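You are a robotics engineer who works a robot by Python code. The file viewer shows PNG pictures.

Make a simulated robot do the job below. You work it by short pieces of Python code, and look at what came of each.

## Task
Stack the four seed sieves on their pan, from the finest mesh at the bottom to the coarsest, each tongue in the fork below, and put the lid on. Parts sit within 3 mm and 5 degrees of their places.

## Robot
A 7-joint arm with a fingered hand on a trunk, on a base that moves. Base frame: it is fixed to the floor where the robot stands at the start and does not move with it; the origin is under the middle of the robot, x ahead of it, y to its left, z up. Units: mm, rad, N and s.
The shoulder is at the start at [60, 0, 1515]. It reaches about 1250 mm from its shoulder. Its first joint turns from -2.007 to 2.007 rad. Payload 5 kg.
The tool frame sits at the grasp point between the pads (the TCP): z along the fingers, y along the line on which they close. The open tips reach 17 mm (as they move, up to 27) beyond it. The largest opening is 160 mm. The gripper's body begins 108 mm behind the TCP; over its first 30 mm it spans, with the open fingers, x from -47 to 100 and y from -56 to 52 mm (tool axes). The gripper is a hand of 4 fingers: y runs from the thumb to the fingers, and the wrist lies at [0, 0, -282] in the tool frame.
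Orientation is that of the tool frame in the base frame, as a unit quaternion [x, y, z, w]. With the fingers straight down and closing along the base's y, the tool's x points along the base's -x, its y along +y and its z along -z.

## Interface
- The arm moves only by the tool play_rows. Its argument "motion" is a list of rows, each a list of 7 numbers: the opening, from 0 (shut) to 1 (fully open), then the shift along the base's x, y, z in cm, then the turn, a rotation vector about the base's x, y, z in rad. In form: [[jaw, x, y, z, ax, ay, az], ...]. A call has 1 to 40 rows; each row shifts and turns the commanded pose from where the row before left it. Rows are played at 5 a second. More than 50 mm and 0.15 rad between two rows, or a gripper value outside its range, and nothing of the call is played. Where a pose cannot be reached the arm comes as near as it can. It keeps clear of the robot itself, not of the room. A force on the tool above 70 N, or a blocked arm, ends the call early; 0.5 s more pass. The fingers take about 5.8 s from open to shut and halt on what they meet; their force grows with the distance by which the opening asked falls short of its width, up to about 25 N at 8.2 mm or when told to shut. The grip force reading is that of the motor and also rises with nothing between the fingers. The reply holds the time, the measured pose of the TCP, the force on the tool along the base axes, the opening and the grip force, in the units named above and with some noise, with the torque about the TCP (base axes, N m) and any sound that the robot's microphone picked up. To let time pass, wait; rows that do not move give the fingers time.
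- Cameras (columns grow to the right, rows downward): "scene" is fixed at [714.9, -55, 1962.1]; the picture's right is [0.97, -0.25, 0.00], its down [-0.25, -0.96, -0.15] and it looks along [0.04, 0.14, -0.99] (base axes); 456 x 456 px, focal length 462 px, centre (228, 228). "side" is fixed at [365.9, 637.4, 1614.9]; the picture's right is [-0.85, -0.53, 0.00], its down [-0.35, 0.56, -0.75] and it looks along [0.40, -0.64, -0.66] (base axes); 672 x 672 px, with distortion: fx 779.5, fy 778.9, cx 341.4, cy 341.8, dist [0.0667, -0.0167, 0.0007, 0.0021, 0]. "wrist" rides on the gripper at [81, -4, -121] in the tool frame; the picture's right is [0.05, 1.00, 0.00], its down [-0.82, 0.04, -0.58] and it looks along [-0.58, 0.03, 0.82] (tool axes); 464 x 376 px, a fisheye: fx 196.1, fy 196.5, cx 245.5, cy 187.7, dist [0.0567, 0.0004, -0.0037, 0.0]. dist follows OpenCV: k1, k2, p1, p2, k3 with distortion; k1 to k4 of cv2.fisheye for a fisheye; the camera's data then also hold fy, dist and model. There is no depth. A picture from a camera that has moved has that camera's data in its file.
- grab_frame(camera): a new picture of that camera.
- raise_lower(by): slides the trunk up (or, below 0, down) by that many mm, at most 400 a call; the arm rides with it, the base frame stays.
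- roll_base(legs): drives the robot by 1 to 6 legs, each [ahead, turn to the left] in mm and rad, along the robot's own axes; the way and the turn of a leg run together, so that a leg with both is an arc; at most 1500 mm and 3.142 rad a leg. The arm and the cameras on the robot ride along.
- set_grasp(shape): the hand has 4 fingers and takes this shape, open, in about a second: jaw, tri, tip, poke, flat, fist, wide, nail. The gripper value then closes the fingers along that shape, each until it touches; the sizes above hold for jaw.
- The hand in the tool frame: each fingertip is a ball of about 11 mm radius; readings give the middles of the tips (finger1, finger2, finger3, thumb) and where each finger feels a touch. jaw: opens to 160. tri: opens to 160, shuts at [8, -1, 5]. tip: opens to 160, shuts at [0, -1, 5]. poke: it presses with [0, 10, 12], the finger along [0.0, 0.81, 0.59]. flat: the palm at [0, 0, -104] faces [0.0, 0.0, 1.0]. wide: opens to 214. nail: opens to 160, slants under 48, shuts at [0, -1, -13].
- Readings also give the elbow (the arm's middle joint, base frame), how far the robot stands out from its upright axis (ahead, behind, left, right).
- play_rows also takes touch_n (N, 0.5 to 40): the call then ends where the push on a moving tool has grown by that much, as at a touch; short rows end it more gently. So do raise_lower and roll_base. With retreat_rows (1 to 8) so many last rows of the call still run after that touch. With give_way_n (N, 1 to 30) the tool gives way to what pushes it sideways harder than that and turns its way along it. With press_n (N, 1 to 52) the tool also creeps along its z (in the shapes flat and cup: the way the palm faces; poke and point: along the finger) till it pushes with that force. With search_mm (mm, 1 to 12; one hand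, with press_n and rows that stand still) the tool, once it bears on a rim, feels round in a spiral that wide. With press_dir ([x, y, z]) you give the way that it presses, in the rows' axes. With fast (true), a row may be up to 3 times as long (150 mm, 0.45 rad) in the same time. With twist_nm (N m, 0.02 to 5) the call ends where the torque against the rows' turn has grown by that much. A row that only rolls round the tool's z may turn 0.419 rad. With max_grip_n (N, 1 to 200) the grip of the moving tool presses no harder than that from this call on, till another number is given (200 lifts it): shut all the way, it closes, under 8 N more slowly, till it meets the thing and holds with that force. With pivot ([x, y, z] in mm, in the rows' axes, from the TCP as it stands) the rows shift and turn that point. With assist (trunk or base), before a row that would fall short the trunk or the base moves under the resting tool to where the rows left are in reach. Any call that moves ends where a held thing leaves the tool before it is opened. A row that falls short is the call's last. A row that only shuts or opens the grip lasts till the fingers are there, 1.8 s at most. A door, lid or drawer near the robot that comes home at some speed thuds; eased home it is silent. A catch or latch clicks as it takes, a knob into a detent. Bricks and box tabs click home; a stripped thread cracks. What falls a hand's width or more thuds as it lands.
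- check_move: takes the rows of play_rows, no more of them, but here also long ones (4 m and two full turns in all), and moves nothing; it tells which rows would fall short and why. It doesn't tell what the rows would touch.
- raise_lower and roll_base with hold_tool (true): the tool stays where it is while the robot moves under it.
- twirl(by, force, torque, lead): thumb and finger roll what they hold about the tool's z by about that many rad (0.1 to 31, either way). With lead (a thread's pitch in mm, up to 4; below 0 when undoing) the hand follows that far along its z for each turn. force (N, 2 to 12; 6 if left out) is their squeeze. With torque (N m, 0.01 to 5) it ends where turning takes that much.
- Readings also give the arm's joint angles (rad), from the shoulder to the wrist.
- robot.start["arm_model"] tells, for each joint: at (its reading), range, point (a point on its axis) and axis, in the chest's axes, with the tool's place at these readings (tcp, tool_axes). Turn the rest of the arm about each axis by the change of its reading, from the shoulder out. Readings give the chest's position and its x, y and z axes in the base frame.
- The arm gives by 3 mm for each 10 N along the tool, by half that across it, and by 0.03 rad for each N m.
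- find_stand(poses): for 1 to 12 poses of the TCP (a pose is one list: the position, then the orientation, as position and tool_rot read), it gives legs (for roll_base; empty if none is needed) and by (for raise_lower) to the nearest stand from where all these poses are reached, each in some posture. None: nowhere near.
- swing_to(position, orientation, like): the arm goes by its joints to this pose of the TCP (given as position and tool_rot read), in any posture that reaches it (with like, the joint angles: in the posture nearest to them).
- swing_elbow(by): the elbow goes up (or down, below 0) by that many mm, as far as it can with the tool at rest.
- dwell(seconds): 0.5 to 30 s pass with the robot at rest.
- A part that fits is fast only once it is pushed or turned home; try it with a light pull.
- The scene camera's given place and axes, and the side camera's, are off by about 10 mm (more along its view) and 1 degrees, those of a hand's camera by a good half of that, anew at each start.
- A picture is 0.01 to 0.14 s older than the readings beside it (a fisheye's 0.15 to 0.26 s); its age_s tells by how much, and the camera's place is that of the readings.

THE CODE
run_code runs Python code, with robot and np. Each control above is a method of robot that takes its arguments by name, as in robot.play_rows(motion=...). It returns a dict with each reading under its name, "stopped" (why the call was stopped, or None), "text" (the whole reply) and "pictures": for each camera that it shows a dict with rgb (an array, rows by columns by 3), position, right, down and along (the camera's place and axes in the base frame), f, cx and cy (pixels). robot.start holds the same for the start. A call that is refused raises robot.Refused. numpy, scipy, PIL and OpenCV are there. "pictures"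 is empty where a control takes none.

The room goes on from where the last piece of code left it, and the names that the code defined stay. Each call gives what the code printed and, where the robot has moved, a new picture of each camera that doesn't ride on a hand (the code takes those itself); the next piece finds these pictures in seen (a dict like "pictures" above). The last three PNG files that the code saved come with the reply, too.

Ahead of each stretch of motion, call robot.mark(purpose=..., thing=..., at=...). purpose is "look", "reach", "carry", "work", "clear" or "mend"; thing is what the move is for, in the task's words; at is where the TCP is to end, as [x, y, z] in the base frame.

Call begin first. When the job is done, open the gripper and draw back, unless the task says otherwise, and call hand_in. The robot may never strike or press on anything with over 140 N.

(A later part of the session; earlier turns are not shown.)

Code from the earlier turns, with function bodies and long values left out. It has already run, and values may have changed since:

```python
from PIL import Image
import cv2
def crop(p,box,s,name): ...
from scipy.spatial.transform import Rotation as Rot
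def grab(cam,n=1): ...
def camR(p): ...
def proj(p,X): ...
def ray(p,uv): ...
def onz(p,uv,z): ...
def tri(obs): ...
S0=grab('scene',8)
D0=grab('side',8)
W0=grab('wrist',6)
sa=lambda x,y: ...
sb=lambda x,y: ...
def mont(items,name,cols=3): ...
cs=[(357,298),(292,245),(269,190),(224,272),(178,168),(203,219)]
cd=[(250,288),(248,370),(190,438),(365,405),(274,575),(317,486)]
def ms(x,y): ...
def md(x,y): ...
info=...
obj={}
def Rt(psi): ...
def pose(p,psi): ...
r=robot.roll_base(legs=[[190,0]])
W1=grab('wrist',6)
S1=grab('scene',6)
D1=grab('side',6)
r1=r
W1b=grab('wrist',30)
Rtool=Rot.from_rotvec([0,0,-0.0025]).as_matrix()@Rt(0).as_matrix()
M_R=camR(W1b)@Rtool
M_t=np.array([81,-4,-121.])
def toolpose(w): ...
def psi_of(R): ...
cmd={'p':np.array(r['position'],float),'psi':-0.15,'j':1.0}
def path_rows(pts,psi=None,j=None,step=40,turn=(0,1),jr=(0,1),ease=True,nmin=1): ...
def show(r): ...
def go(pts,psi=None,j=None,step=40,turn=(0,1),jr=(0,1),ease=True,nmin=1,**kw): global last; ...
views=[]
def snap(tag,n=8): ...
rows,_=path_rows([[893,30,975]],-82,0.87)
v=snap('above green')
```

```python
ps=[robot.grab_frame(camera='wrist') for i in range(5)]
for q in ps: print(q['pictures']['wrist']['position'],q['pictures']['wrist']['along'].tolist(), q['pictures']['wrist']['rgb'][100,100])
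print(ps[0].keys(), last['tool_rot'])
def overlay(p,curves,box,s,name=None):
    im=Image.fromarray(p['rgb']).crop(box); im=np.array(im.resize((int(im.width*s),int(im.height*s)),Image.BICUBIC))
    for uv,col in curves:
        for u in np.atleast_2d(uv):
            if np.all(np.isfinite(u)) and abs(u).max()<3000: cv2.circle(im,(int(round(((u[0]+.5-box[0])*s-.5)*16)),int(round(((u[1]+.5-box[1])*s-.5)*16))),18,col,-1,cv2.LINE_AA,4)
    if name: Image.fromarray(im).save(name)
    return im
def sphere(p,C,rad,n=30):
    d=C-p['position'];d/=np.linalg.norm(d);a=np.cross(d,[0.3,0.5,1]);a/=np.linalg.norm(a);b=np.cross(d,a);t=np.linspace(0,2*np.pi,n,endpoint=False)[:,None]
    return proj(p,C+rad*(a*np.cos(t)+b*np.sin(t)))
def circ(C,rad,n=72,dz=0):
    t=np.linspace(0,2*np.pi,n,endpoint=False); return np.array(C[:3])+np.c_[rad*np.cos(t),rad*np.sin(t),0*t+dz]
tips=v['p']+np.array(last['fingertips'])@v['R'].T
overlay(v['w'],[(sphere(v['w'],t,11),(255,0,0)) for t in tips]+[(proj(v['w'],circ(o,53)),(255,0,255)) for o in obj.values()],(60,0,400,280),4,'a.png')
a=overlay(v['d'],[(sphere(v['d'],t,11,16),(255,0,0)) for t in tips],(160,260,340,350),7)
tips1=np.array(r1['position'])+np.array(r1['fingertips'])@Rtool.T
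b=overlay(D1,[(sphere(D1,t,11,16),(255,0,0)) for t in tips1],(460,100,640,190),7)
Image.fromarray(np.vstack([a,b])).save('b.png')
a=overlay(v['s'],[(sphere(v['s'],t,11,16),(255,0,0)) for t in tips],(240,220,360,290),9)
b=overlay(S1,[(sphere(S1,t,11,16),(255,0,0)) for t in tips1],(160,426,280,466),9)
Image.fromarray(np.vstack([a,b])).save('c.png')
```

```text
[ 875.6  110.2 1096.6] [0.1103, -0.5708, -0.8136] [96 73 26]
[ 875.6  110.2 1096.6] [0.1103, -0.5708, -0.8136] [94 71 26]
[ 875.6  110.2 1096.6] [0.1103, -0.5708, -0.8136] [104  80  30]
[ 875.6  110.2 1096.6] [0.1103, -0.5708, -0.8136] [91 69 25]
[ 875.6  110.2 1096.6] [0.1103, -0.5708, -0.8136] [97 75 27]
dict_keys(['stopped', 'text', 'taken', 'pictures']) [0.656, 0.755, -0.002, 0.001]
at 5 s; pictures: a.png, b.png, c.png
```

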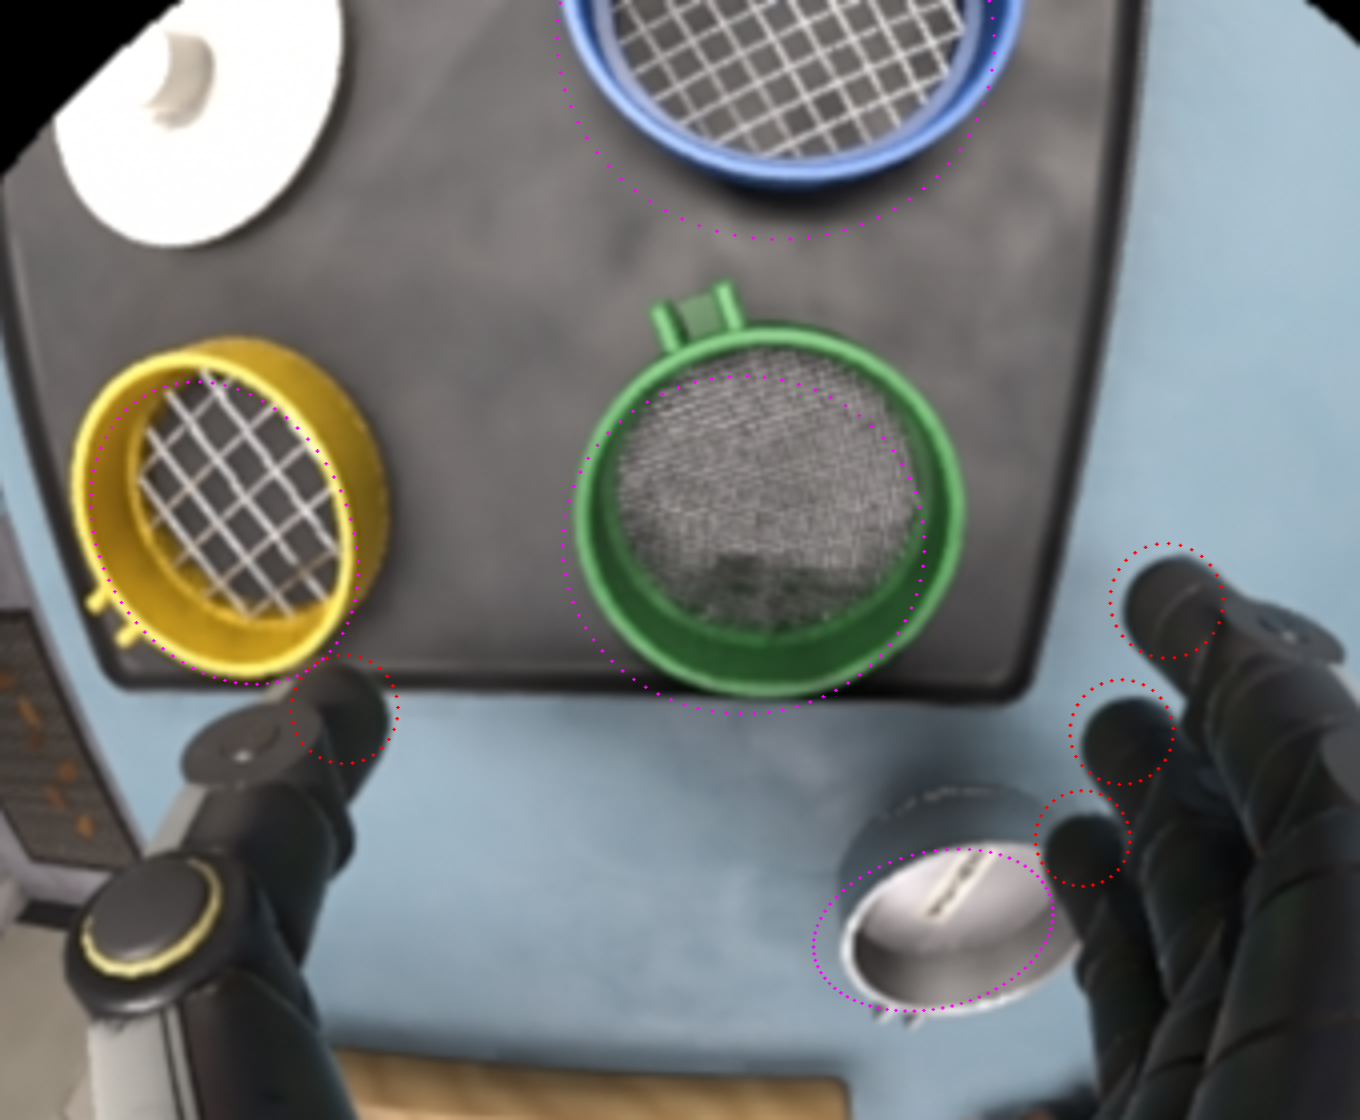

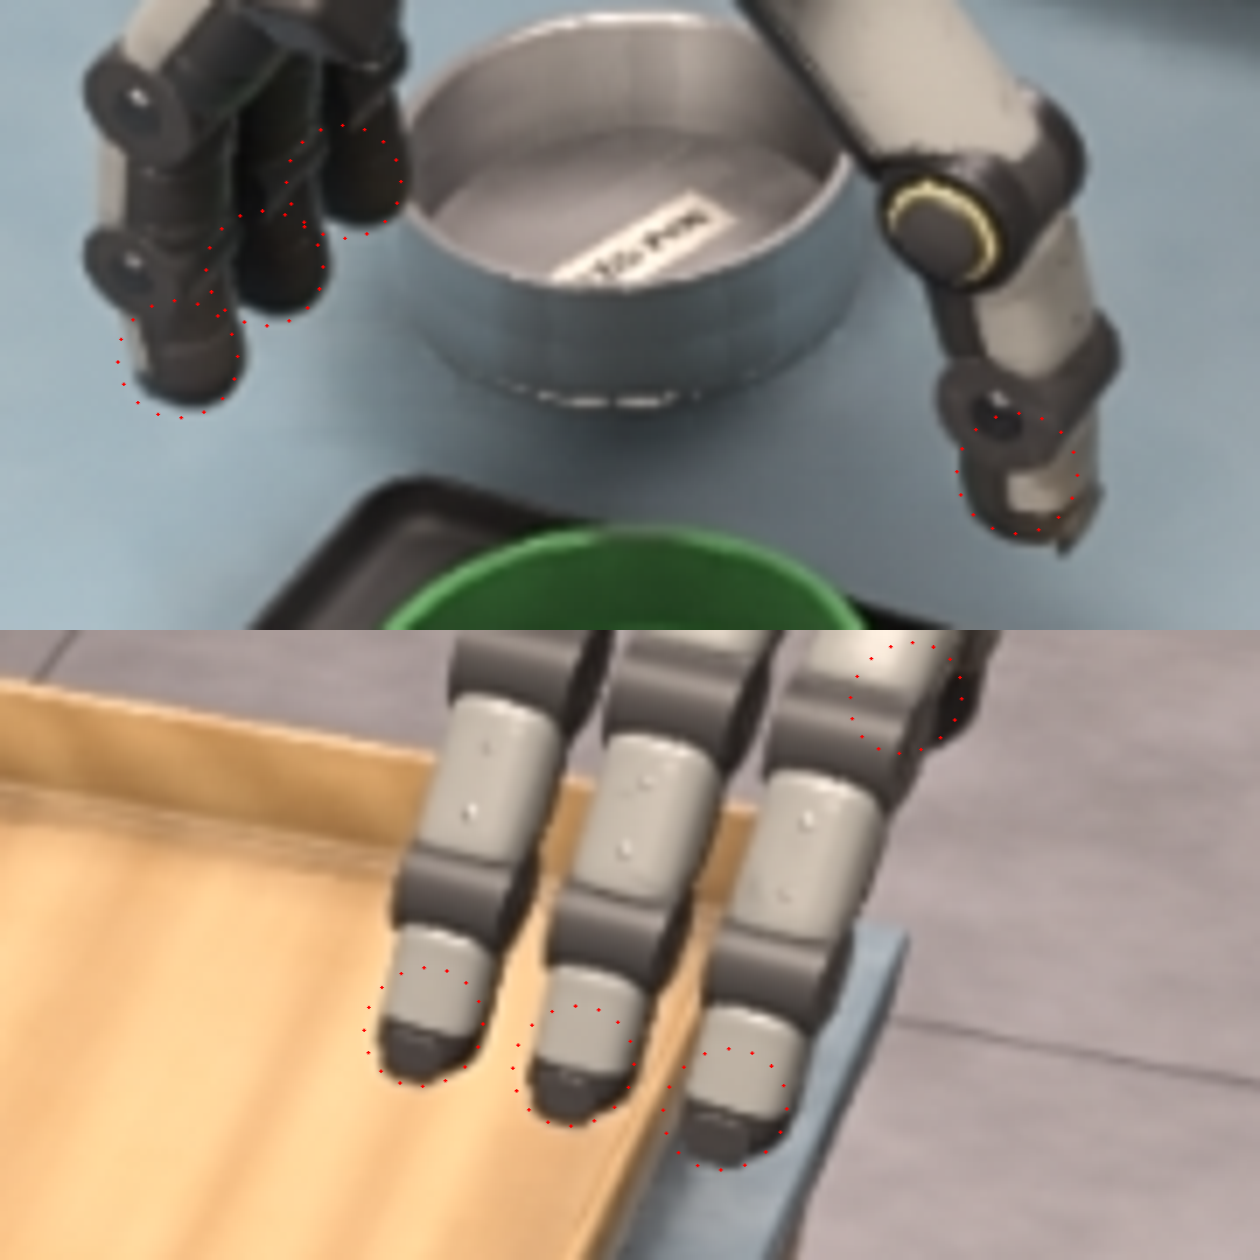

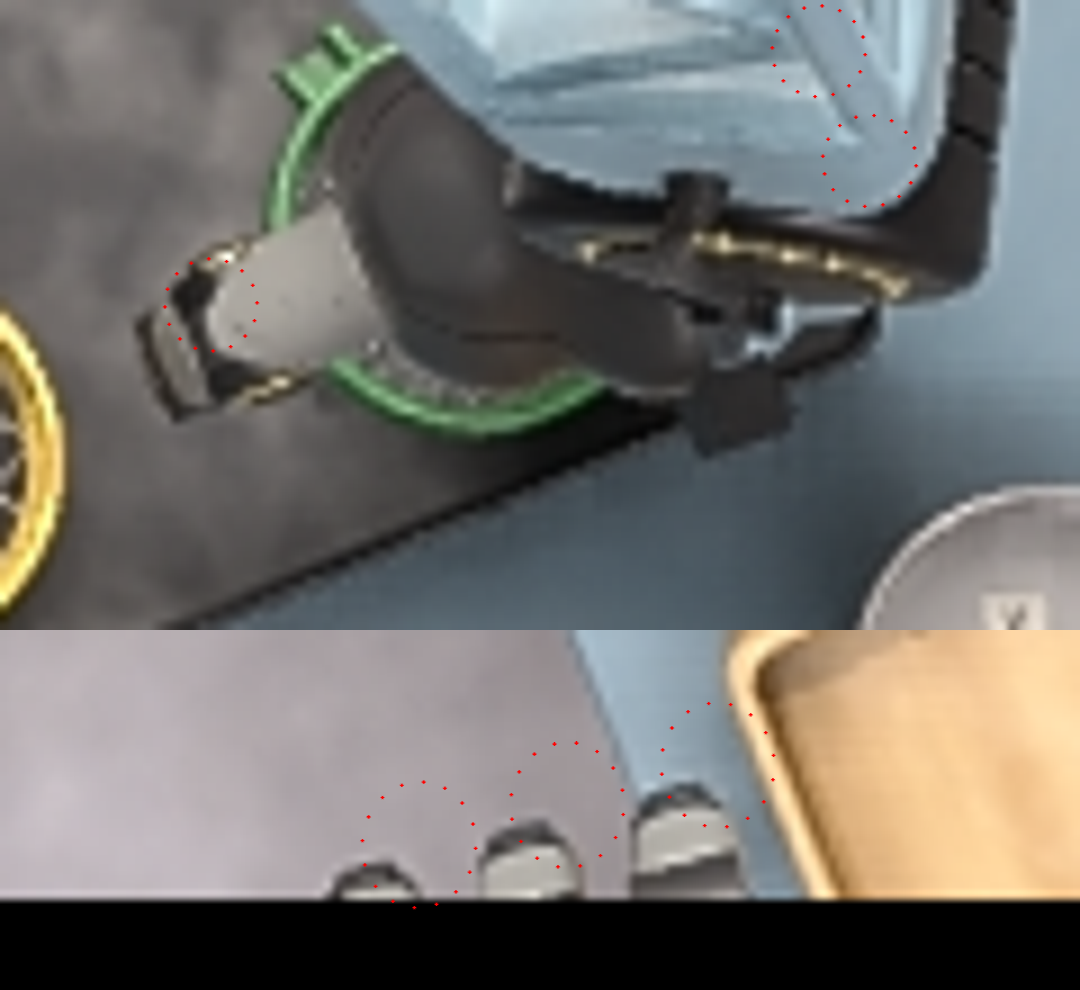

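```python
from scipy.ndimage import map_coordinates
from scipy.special import erf
def samp(img,uv):
    return np.stack([map_coordinates(img[:,:,k],[uv[...,1],uv[...,0]],order=1,mode='nearest') for k in range(3)],-1)
def rv(x): return Rot.from_rotvec(x).as_matrix()
def ring(o,rad,t,dz=0):
    L=np.c_[rad*np.cos(t),rad*np.sin(t),0*t+dz]
    if len(o)>=5: L=L@rv([o[3],o[4],0]).T
    return L+o[:3]
def rimobs(p,o,Rm,wall,search,sig,n=90,mask=None):
    t=np.linspace(0,2*np.pi,n,endpoint=False)
    u=proj(p,ring(o,Rm,t));tg=proj(p,ring(o,Rm,t+.01))-u;tg/=np.linalg.norm(tg,axis=1)[:,None];nr=np.c_[tg[:,1],-tg[:,0]]
    wv=((proj(p,ring(o,Rm+wall/2,t))-proj(p,ring(o,Rm-wall/2,t)))*nr).sum(1); nr*=np.sign(wv)[:,None]; wv=abs(wv)
    H,Wd=p['rgb'].shape[:2];out=[]
    sh=np.arange(-search,search+.01,.1)
    for i in range(n):
        if not(4<u[i,0]<Wd-5 and 4<u[i,1]<H-5): continue
        if mask is not None and mask[int(u[i,1]),int(u[i,0])]: continue
        w=wv[i]; x=np.linspace(-w/2-2.2*sig,w/2+2.2*sig,19)
        a=.5*(1+erf((x+w/2)/sig/1.414));b=.5*(1+erf((x-w/2)/sig/1.414));A=np.c_[1-a,a-b,b];Ap=np.linalg.pinv(A)
        Y=samp(p['rgbf'],u[i]+(sh[:,None]+x[None,:])[...,None]*nr[i])
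        c=np.einsum('km,smc->skc',Ap,Y);e=((np.einsum('mk,skc->smc',A,c)-Y)**2).sum((1,2));var=((Y-Y.mean(1,keepdims=True))**2).sum((1,2))
        L=c.sum(2);con=np.minimum(L[:,1]-L[:,0],L[:,1]-L[:,2])
        sc=(e+200)/(var+200)+(con<-60)*1.0+(np.maximum(L[:,1]-L[:,0],L[:,1]-L[:,2])<40)*1.0
        dd=np.minimum(np.linalg.norm(c[:,1]-c[:,0],axis=1),np.linalg.norm(c[:,1]-c[:,2],axis=1)); sc=sc+(dd<22)*1.0
        k=sc.argmin()
        if 0<k<len(sh)-1 and sc[k]<0.2 and sc[k-1]<1 and sc[k+1]<1: out.append([t[i],*(u[i]+sh[k]*nr[i]),*nr[i]])
    return np.array(out).reshape(-1,5)
class BA:
    def __init__(s): s.v={};s.pr={};s.f={}
    def add(s,k,val,sig=None):
        s.v[k]=np.array(val,float); s.pr[k]=(np.array(val,float),np.ones(len(val))*(1e3 if sig is None else np.array(sig,float)))
    def solve(s,keys=None,its=8,verbose=True):
        keys=list(s.v) if keys is None else keys
        off=dict(zip(keys,np.r_[0,np.cumsum([len(s.v[k]) for k in keys])]));N=sum(len(s.v[k]) for k in keys)
        for it in range(its):
            H=np.zeros((N,N));g=np.zeros(N)
            for k in keys:
                i=off[k]+np.arange(len(s.v[k]));m,sg=s.pr[k];H[i,i]+=1/sg**2;g[i]+=(s.v[k]-m)/sg**2
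            for name,(deps,fn) in s.f.items():
                d=[k for k in deps if k in off]
                if not d: continue
                r0=fn()
                if len(r0)==0: continue
                J=[];idx=[]
                for k in d:
                    for a in range(len(s.v[k])):
                        s.v[k][a]+=1e-5;J.append((fn()-r0)/1e-5);s.v[k][a]-=1e-5;idx.append(off[k]+a)
                J=np.array(J).T;w=1/(1+(r0/1.0)**2) if name[0]=='rim' else 1/np.sqrt(1+(r0/2)**2)
                H[np.ix_(idx,idx)]+=J.T@(J*w[:,None]);g[idx]+=J.T@(w*r0)
            dx=-np.linalg.solve(H,g)
            for k in keys: s.v[k]+=dx[off[k]:off[k]+len(s.v[k])]
        sd=np.sqrt(np.diag(np.linalg.inv(H)));s.sd={k:sd[off[k]:off[k]+len(s.v[k])] for k in keys}
ba=BA()
ba.add('scene',[0]*6,[.012]*3+[8,8,15]);ba.add('side',[0]*6,[.012]*3+[10]*3);ba.add('mount',[0]*6,[.007]*3+[4]*3)
ba.add('Rm',[51],[5])
pics={}
def addview(name,w,r):
    p,R=toolpose(w);R2=Rot.from_quat(r['tool_rot']).as_matrix()
    R=Rot.from_matrix([R,R2]).mean().as_matrix();p=(p+np.array(r['position']))/2
    pics[name]=dict(w,tp=p,tR=R,kind='w',tips=np.array(r['fingertips']));ba.add('pose_'+name,[0]*6,[.0015]*3+[.4]*3)
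def tool(name):
    q=pics[name];c=ba.v['pose_'+name];return q['tp']+c[3:],rv(c[:3])@q['tR']
def cam(name):
    q=dict(pics[name])
    if q['kind']=='w':
        p,R=tool(name);m=ba.v['mount'];C=(R@rv(m[:3])@M_R.T).T;q['position']=p+R@(M_t+m[3:])
    else:
        m=ba.v[q['kind']];C=camR(q)@rv(m[:3]).T;q['position']=q['position']+m[3:]
    q['right'],q['down'],q['along']=C;return q
def deps(name): return ['mount','pose_'+name] if pics[name]['kind']=='w' else [pics[name]['kind']]
pics['S0']=dict(S0,kind='scene');pics['D0']=dict(D0,kind='side')
addview('W0',W0,robot.start);addview('W1',W1b,r1);addview('v0',views[0]['w'],views[0]['r'])
def addpt(name,key,uv,sig=1.):
    uv=np.array(uv,float); ba.f[('pt',name,key)]=(deps(name)+[key],lambda:(proj(cam(name),ba.v[key][:3])[0]-uv)/sig)
def addtip(name,view,i,uv,sig):
    uv=np.array(uv,float)
    def fn():
        p,R=tool(view);return (proj(cam(name),p+R@pics[view]['tips'][i])[0]-uv)/sig
    ba.f[('tip',name,view,i)]=(list(set(deps(name)+['pose_'+view])),fn)
for n,a,b in [('pan',(1023,795),(413,133)),('green',(731,563),(409,386)),('blue',(626,319),(236,608)),('yellow',(425,679),(770,508)),('red',(208,217),(492,1055)),('lid',(329,447),(631,789))]:
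    ba.add(n,tri([(S0,sa(*a)),(D0,sb(*b))])[0]);addpt('S0',n,sa(*a));addpt('D0',n,sb(*b),1.5)
wa=lambda x,y:(60+x/4-.5,y/4-.5); w3=lambda x,y:(x/3-.5,y/3-.5); w2=lambda x,y:(x/2-.5,y/2-.5)
addpt('v0','green',wa(770,525),2);addpt('v0','yellow',wa(205,520),2);addpt('v0','pan',wa(970,930),2);addpt('W0','pan',(313.5,275.5),1);addpt('W1','lid',w3(1314,484),1)
for i,uv in enumerate([(1174,607),(1130,744),(1085,853),(340,712)]): addtip('v0','v0',i,wa(*uv),1.2)
for i,uv in enumerate([(189,353),(279,262),(362,176),(1024,480)]): addtip('D0','v0',i,(160+uv[0]/7-.5,260+uv[1]/7-.5),1.2)
for i,uv in enumerate([(430,1026),(581,1066),(734,1108)]): addtip('D0','W1',2-i,(460+uv[0]/7-.5,100+(uv[1]-630)/7-.5),1.2)
for i,uv in enumerate([(380,918),(531,878),(681,840)]): addtip('S0','W1',i,(160+uv[0]/9-.5,426+(uv[1]-630)/9-.5),1.5)
sv=['green','blue','yellow','red']
ba.f[('level',)]=(sv,lambda:np.diff([ba.v[k][2] for k in sv])/0.1)
ba.solve()
def rep(keys=None):
    for k in (keys or ba.v):
        if not k.startswith('pose') or keys: print(k,ba.v[k].round(4).tolist(),ba.sd.get(k,np.zeros(1)).round(3).tolist())
rep()
robs={}
WALL=3.6
def polymask(polys,s=3,shape=(376,464)):
    m=np.zeros(shape,np.uint8)
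    for q in polys: cv2.fillPoly(m,[(np.array(q)/s).astype(np.int32)],1)
    return m
masks={'v0':polymask([[(370,500),(440,480),(490,540),(400,700),(300,600)],[(950,610),(1100,500),(1100,800),(970,730)]])}
def addrim(name,key,search=2.5,sig=.5):
    p=cam(name);o=rimobs(p,ba.v[key],ba.v['Rm'][0],WALL,search,{'w':1.0,'scene':.65,'side':.7}[p['kind']],mask=masks.get((name,key),masks.get(name)));robs[(name,key)]=o
    ba.f[('rim',name,key)]=(deps(name)+[key,'Rm'],lambda:((proj(cam(name),ring(ba.v[key],ba.v['Rm'][0],o[:,0]))-o[:,1:3])*o[:,3:5]).sum(1)/sig)
for srch in (3,2,1.3):
    for k in sv+['pan']:
        for n in ('S0','D0'): addrim(n,k,min(srch,2))
    for k in ['green','yellow','blue','pan']: addrim('v0',k,srch*1.3)
    if srch<3:
        for k in list(ba.f):
            if k[0]=='pt' and k[2] in sv+['pan'] and k[1]!='W0': del ba.f[k]
    ba.solve()
rep()
def resid(name=None):
    for k,(d,fn) in ba.f.items():
        if name and name not in k: continue
        r_=fn(); print(k,len(r_),np.round(np.median(abs(r_)),2) if len(r_)>3 else r_)
resid()
def viewfit(name,box,s,fn):
    p=cam(name);c=[]
    for (n,k),o in robs.items():
        if n==name: c+=[(proj(p,ring(ba.v[k],ba.v['Rm'][0],np.linspace(0,6.28,120))),(255,0,255)),(o[:,1:3],(0,0,0))]
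    return overlay(p,c,box,s,fn)
viewfit('v0',(60,0,400,280),4,'a.png');viewfit('D0',(120,240,440,640),3.2,'b.png');
```

```text
scene [0.009, -0.0026, 0.0136, 4.1891, 3.3106, -3.1908] [0.006, 0.006, 0.005, 5.956, 6.462, 4.639]
side [0.0024, 0.001, 0.0047, -2.6149, 0.5583, 3.9022] [0.006, 0.005, 0.005, 5.847, 4.77, 6.246]
mount [0.0043, -0.0041, 0.0015, 0.4227, 0.5983, 3.3675] [0.005, 0.005, 0.004, 0.943, 1.154, 1.048]
Rm [51.0] [5.0]
pan [1011.0992, -108.4079, 882.9715] [2.328, 2.383, 3.44]
green [895.8128, 42.2065, 889.8561] [1.691, 1.857, 2.308]
blue [874.7462, 180.0654, 889.8562] [2.333, 2.19, 2.307]
yellow [726.9518, 21.0723, 889.8562] [1.64, 1.892, 2.306]
red [672.8128, 286.3289, 889.8567] [2.32, 2.159, 2.308]
lid [705.9038, 155.0447, 865.1107] [2.0, 2.121, 3.116]
scene [0.0063, -0.0071, 0.018, 0.0316, 5.8007, -5.9465] [0.004, 0.004, 0.003, 3.841, 3.939, 2.432]
side [-0.0003, -0.0027, 0.0084, -8.304, 1.7351, 2.07] [0.001, 0.001, 0.003, 2.375, 2.243, 1.78]
mount [0.004, -0.0075, 0.0051, 0.5863, 1.0785, 4.9988] [0.002, 0.002, 0.003, 0.711, 0.762, 0.8]
Rm [50.493] [0.123]
pan [1010.5681, -107.585, 887.494] [0.876, 0.938, 1.125]
green [896.2223, 41.9115, 891.0533] [0.755, 0.713, 1.034]
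blue [874.2829, 180.2696, 890.9899] [0.938, 0.772, 1.033]
yellow [727.21, 19.9914, 890.9387] [0.66, 0.773, 1.031]
red [672.0182, 285.4889, 890.9102] [1.126, 1.028, 1.038]
lid [706.3012, 154.1804, 864.3126] [1.731, 1.754, 2.595]
('pt', 'S0', 'lid') 2 [-0.14 -0.03]
('pt', 'D0', 'lid') 2 [-0.17 -0.15]
('pt', 'W0', 'pan') 2 [0.72 0.89]
('pt', 'W1', 'lid') 2 [-0.08 -0.23]
('tip', 'v0', 'v0', 0) 2 [0.73 0.28]
('tip', 'v0', 'v0', 1) 2 [ 0.07 -0.45]
('tip', 'v0', 'v0', 2) 2 [ 1.   -0.82]
('tip', 'v0', 'v0', 3) 2 [-0.81  1.81]
('tip', 'D0', 'v0', 0) 2 [0.63 0.34]
('tip', 'D0', 'v0', 1) 2 [0.29 0.51]
('tip', 'D0', 'v0', 2) 2 [-0.14  0.59]
('tip', 'D0', 'v0', 3) 2 [ 0.1  -0.82]
('tip', 'D0', 'W1', 2) 2 [0.17 0.74]
('tip', 'D0', 'W1', 1) 2 [-0.07  0.65]
('tip', 'D0', 'W1', 0) 2 [-0.35  0.83]
('tip', 'S0', 'W1', 0) 2 [-0.18  0.26]
('tip', 'S0', 'W1', 1) 2 [-0.19  0.41]
('tip', 'S0', 'W1', 2) 2 [0.04 0.42]
('level',) 3 [-0.63 -0.51 -0.29]
('rim', 'S0', 'green') 85 0.2
('rim', 'D0', 'green') 65 0.21
('rim', 'S0', 'blue') 80 0.2
('rim', 'D0', 'blue') 83 0.21
('rim', 'S0', 'yellow') 89 0.21
('rim', 'D0', 'yellow') 90 0.19
('rim', 'S0', 'red') 84 0.2
('rim', 'D0', 'red') 82 0.19
('rim', 'S0', 'pan') 61 0.37
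('rim', 'D0', 'pan') 67 0.4
('rim', 'v0', 'green') 89 0.21
('rim', 'v0', 'yellow') 84 0.18
('rim', 'v0', 'blue') 40 0.2
('rim', 'v0', 'pan') 56 0.24
at 5 s; pictures: a.png, b.png
```

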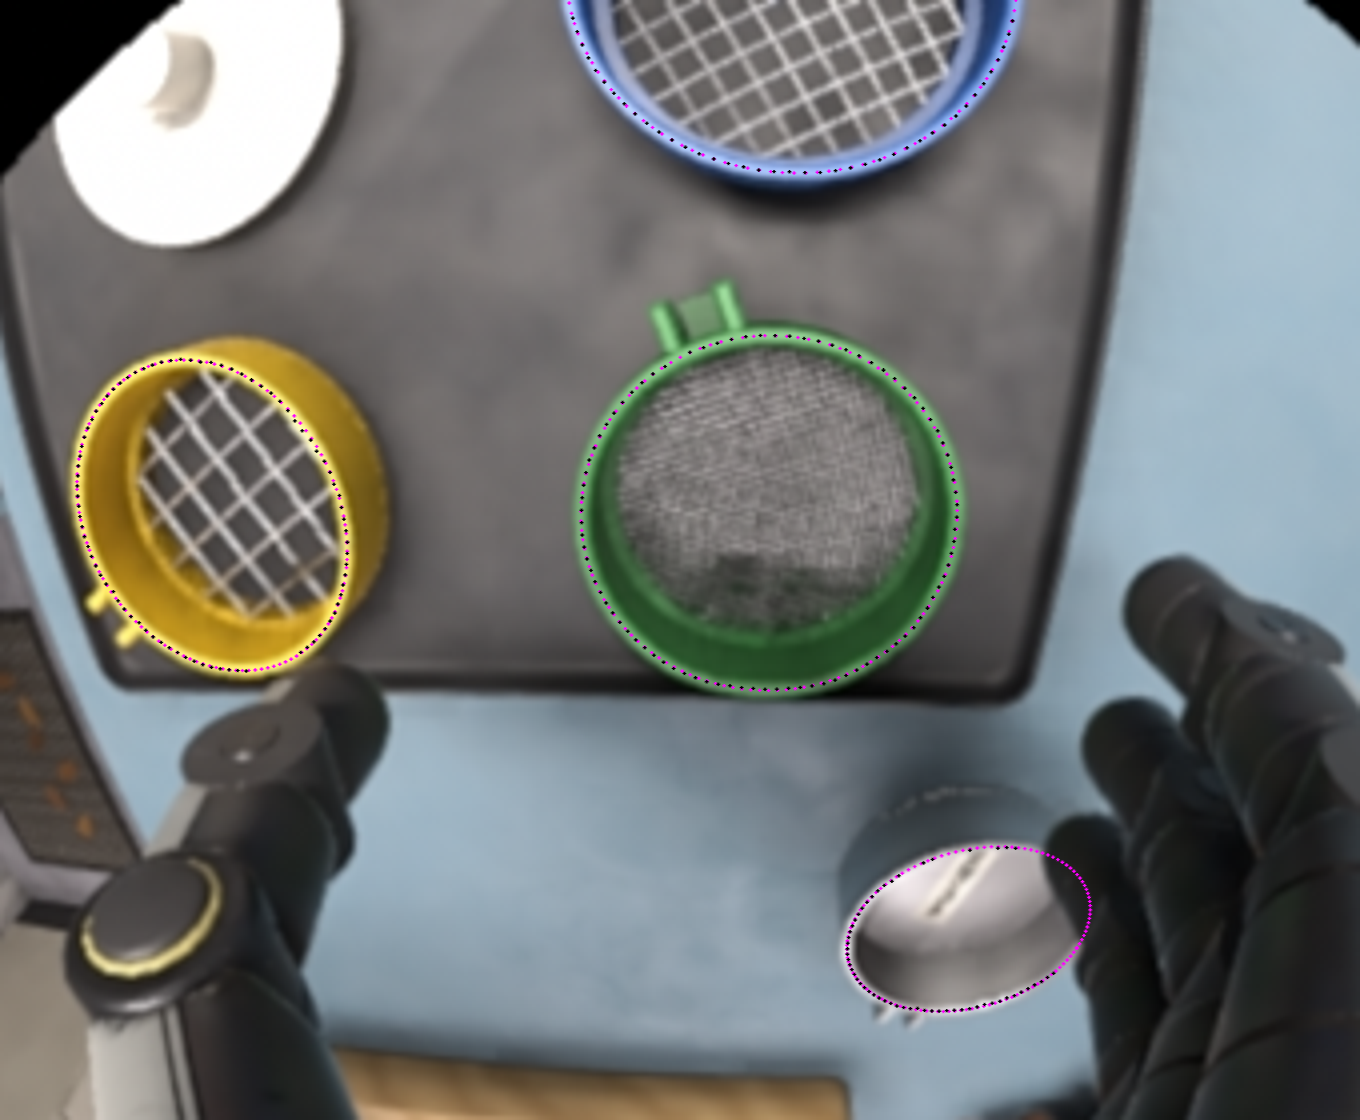

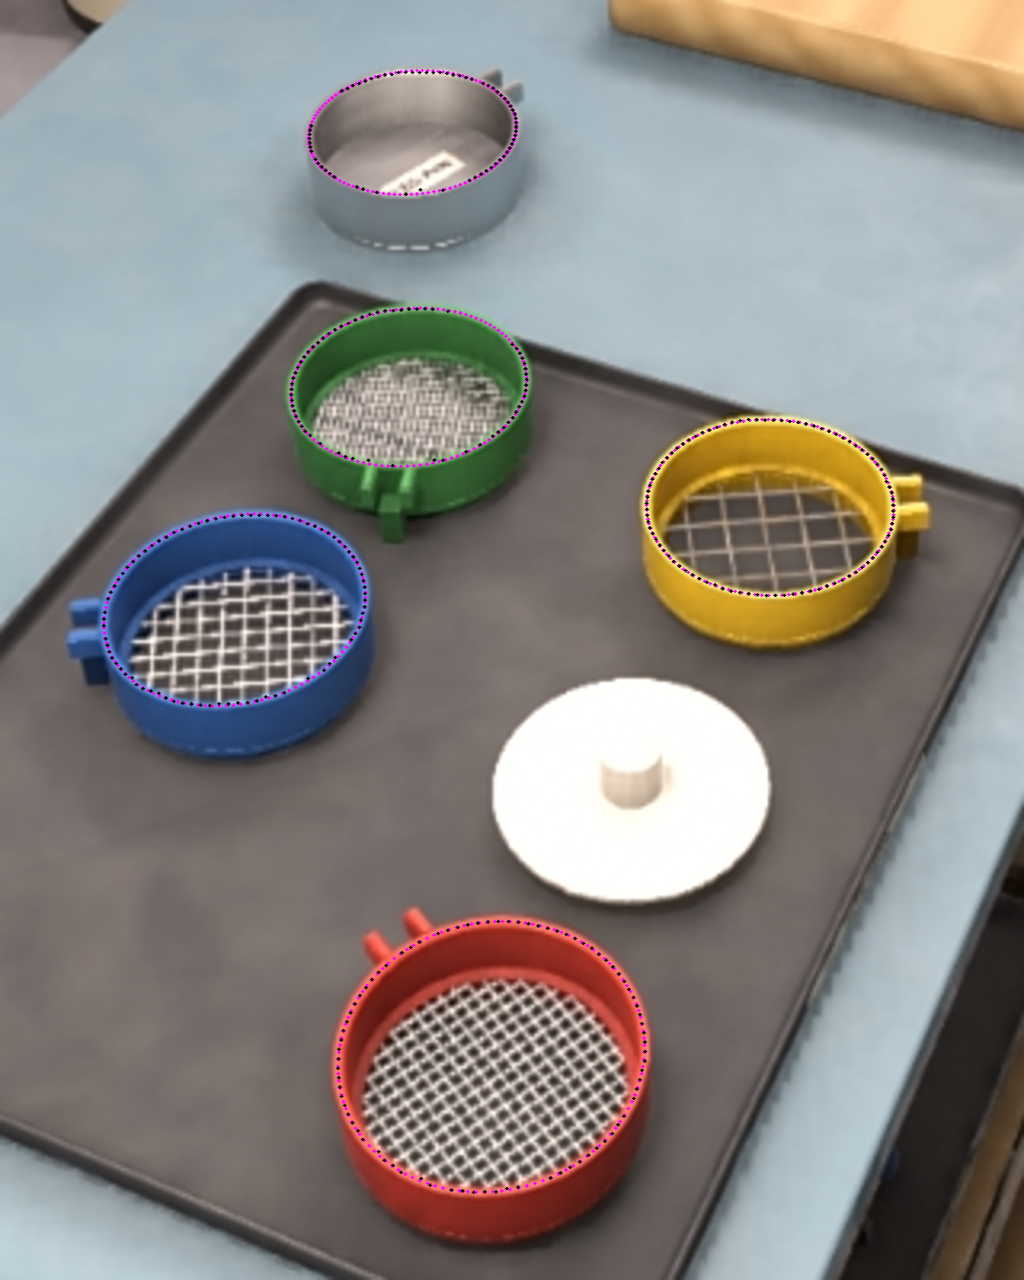

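```python
def rect(p,o,phi,dz=0,x=(35,80),y=(-22.5,22.5),s=8):
    X,Y=np.meshgrid(np.arange(x[0],x[1],1/s),np.arange(y[1],y[0],-1/s));c,sn=np.cos(np.radians(phi)),np.sin(np.radians(phi))
    L=np.c_[(X*c-Y*sn).ravel(),(X*sn+Y*c).ravel(),np.full(X.size,dz)]
    if len(o)>=5: L=L@rv([o[3],o[4],0]).T
    uv=proj(p,L+o[:3]).reshape(*X.shape,2).astype(np.float32)
    return cv2.remap(p['rgbf'].astype(np.float32),uv[...,0],uv[...,1],cv2.INTER_CUBIC).clip(0,255).astype(np.uint8)
def rectg(p,o,phi,dz=0):
    im=rect(p,o,phi,dz).copy()
    for y in (-8,0,8): im[int((22.5-y)*8),::4]=(255,0,255)
    for x in (52,60,65): im[::4,int((x-35)*8)]=(255,0,255)
    return im
phi={n:np.degrees(obj[n][3])+1 for n in obj}
rows_=[np.hstack([rectg(cam(n),ba.v[k],phi[k]) for k in ['pan']+sv]) for n in ('S0','D0','v0')]
Image.fromarray(np.vstack(rows_)).save('a.png');print(phi)
d=cam('D0')
def vline(o,rad,ang,zs): return proj(d,np.array([ring(o,rad,np.array([np.radians(ang)]),z)[0] for z in zs]))
c=[]
for k in ['green','blue','pan']:
    o=ba.v[k];a=np.degrees(np.arctan2(*(d['position']-o)[[1,0]]))
    c+=[(vline(o,52.3,a+12,np.arange(0,-50,-5)),(255,0,255)),(vline(o,64.5,phi[k],np.arange(0,-50,-5)),(255,255,0))]
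overlay(d,c,(130,250,300,490),6,'b.png')
o=ba.v['lid'];c=[(proj(d,circ(o,52.3)),(255,0,255)),(proj(d,circ(o,11,24)),(255,0,0)),(proj(d,circ(o,11,24,20)),(0,0,255))]
w=cam('v0');c2=[(proj(w,circ(o,52.3)),(255,0,255)),(proj(w,circ(o,11,24)),(255,0,0)),(proj(w,circ(o,11,24,20)),(0,0,255))]
Image.fromarray(np.hstack([overlay(d,c,(267,440,367,530),7),overlay(w,c2,(60,0,160,90),7)])).save('c.png')
```

```text
{'pan': np.float64(-100.80335667223505), 'green': np.float64(118.97255308691777), 'blue': np.float64(39.22656392001648), 'yellow': np.float64(-140.49653609971494), 'red': np.float64(-19.132107653163114)}
at 5 s; pictures: a.png, b.png, c.png
```

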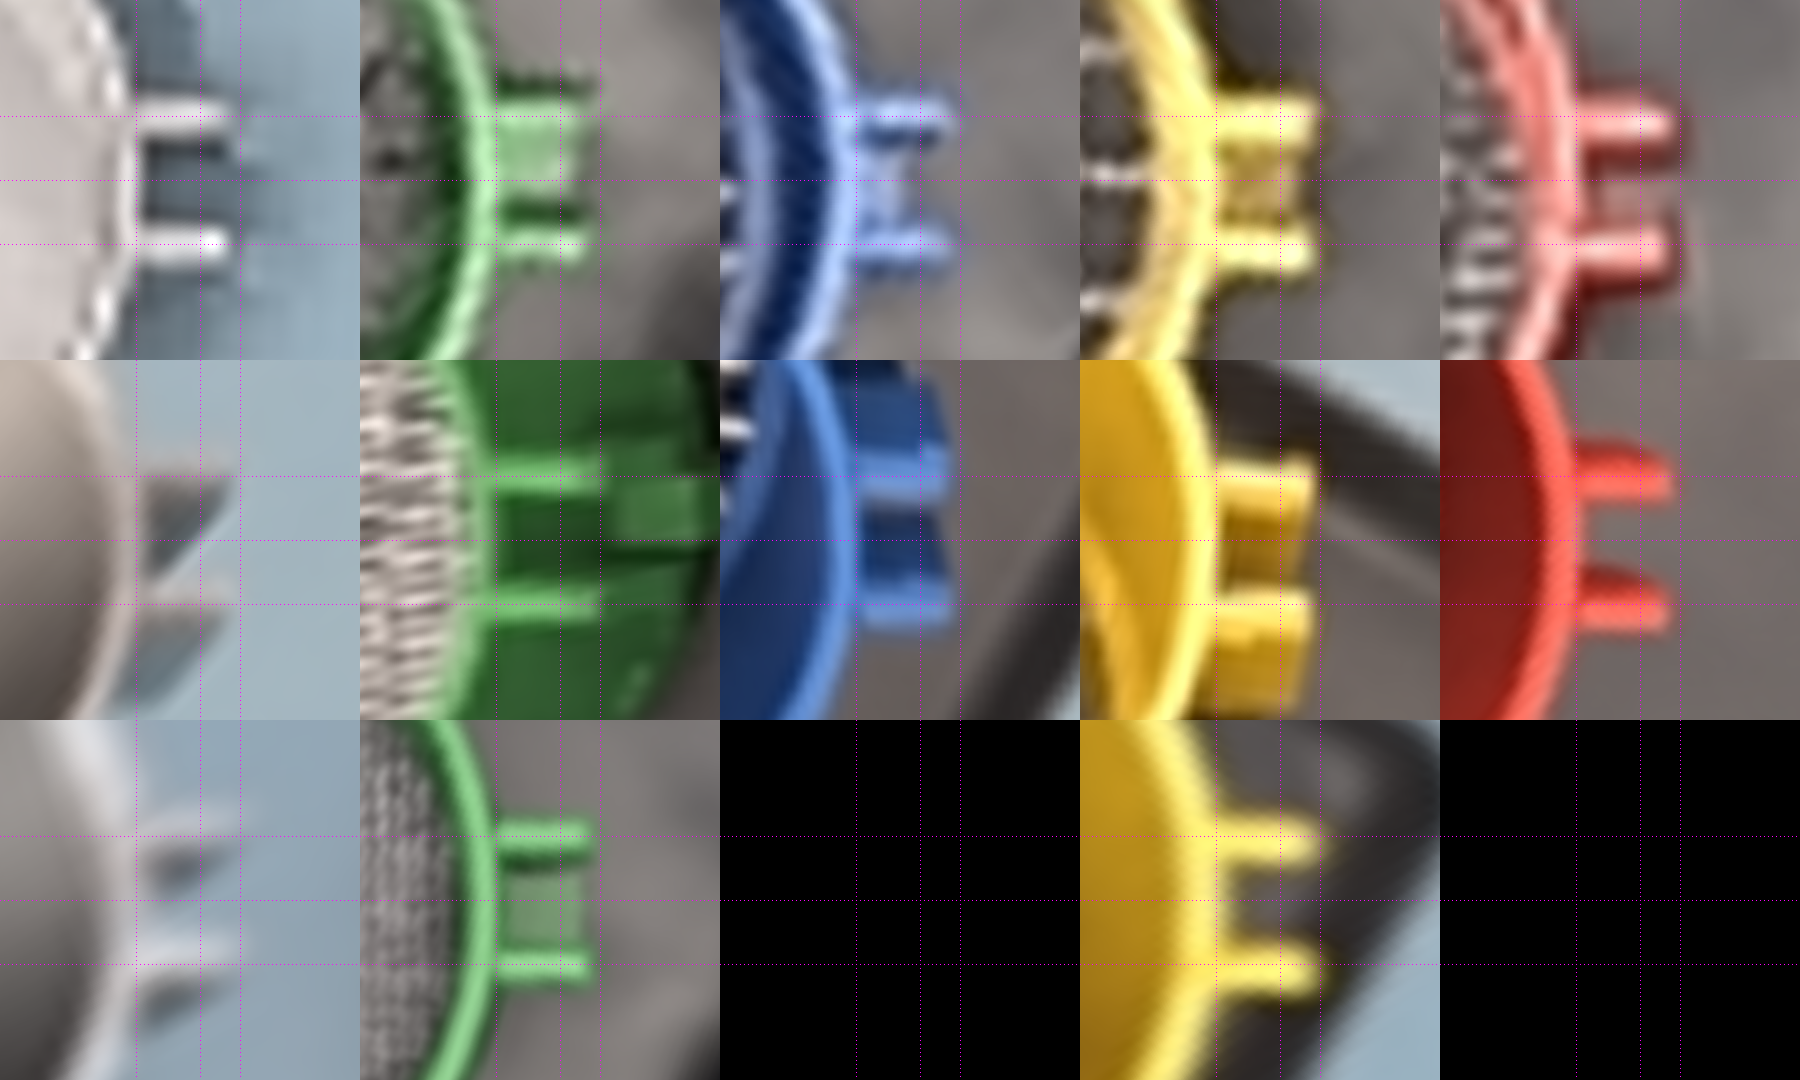

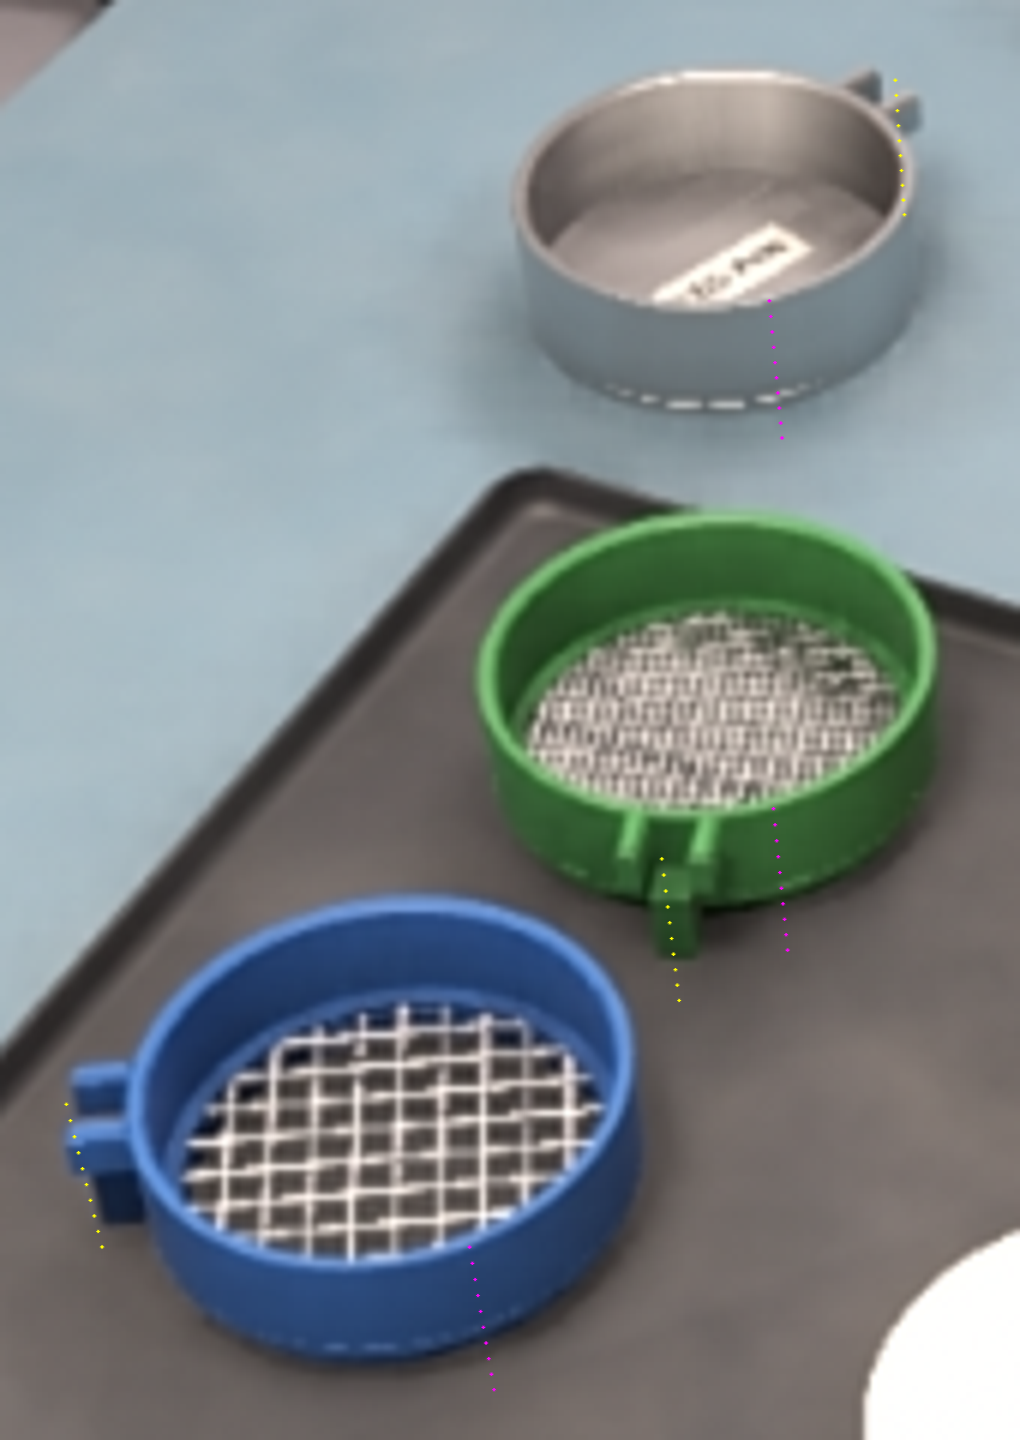

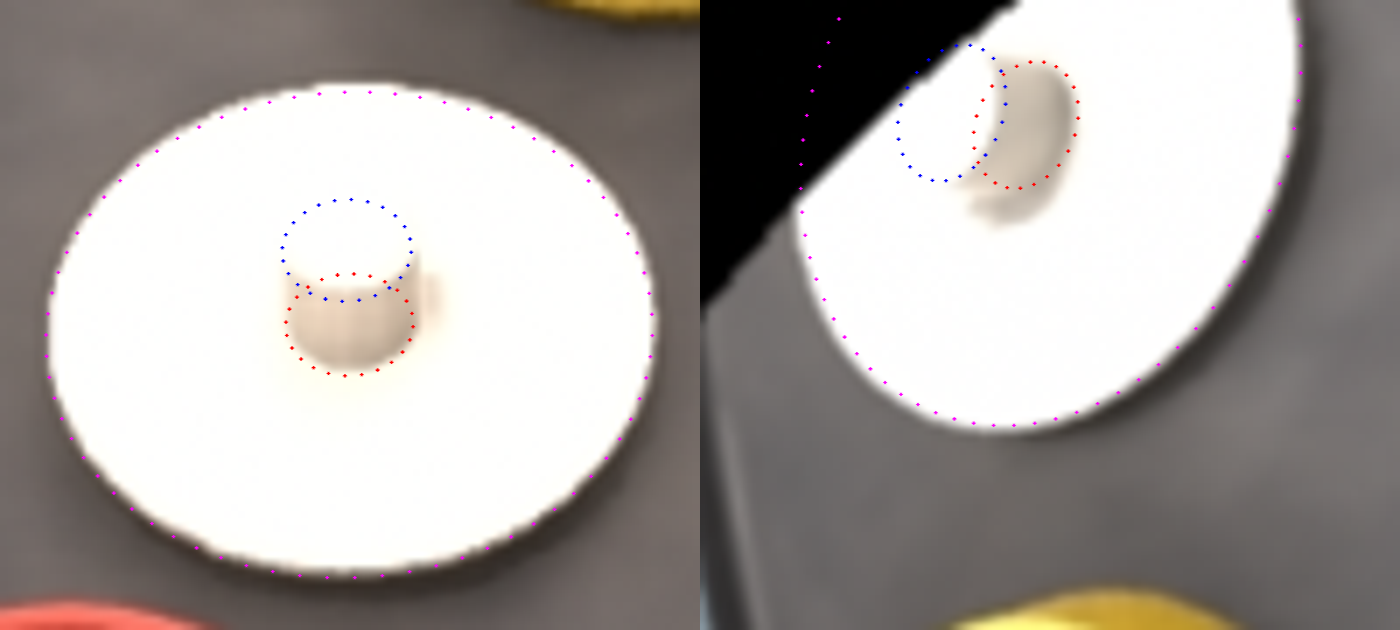

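```python
phi.update(pan=-100.3,green=118.9,blue=39.1,yellow=-141.5,red=-20.0)
def sync(name): cmd['p']=tool(name)[0].copy()
sync('v0')
robot.mark(purpose='reach',thing='finest seed sieve (green)',at=[896.3,42,885])
go([[896.3,42,930],[896.3,42,885]],j=0.75,step=16,jr=(0,.9))
def sv_(name,n=5):
    v=snap(name,n);addview(name,v['w'],v['r']);pics['D'+name]=dict(v['d'],kind='side');pics['S'+name]=dict(v['s'],kind='scene');return v
v=sv_('v1')
```

```text
{'t': 7.5, 'stopped': None, 'position': [896.8, 41.5, 885.1], 'ft_force': [-0.7, 0.9, -0.5], 'torque': [0.03, 0.0, 0.01], 'grip_width': 120.5, 'grip_force': 0.1, 'fingertips': [[29.9, 69.4, 7.2], [0.2, 68.7, 7.2], [-30.0, 69.4, 6.4], [0.3, -70.3, 5.1]], 'joint angles': [-0.187, 1.318, -0.152, 1.581, 0.536, 0.284, -0.513]} psi -81.81
{"joints allow a turn about the tool's z of": [4.014, -3.84]}
v1 1 [895.48  42.23 886.97] -81.93 [-0.0012, -0.0036, -1.0]
at 7 s; pictures: scene, side, c.png
```

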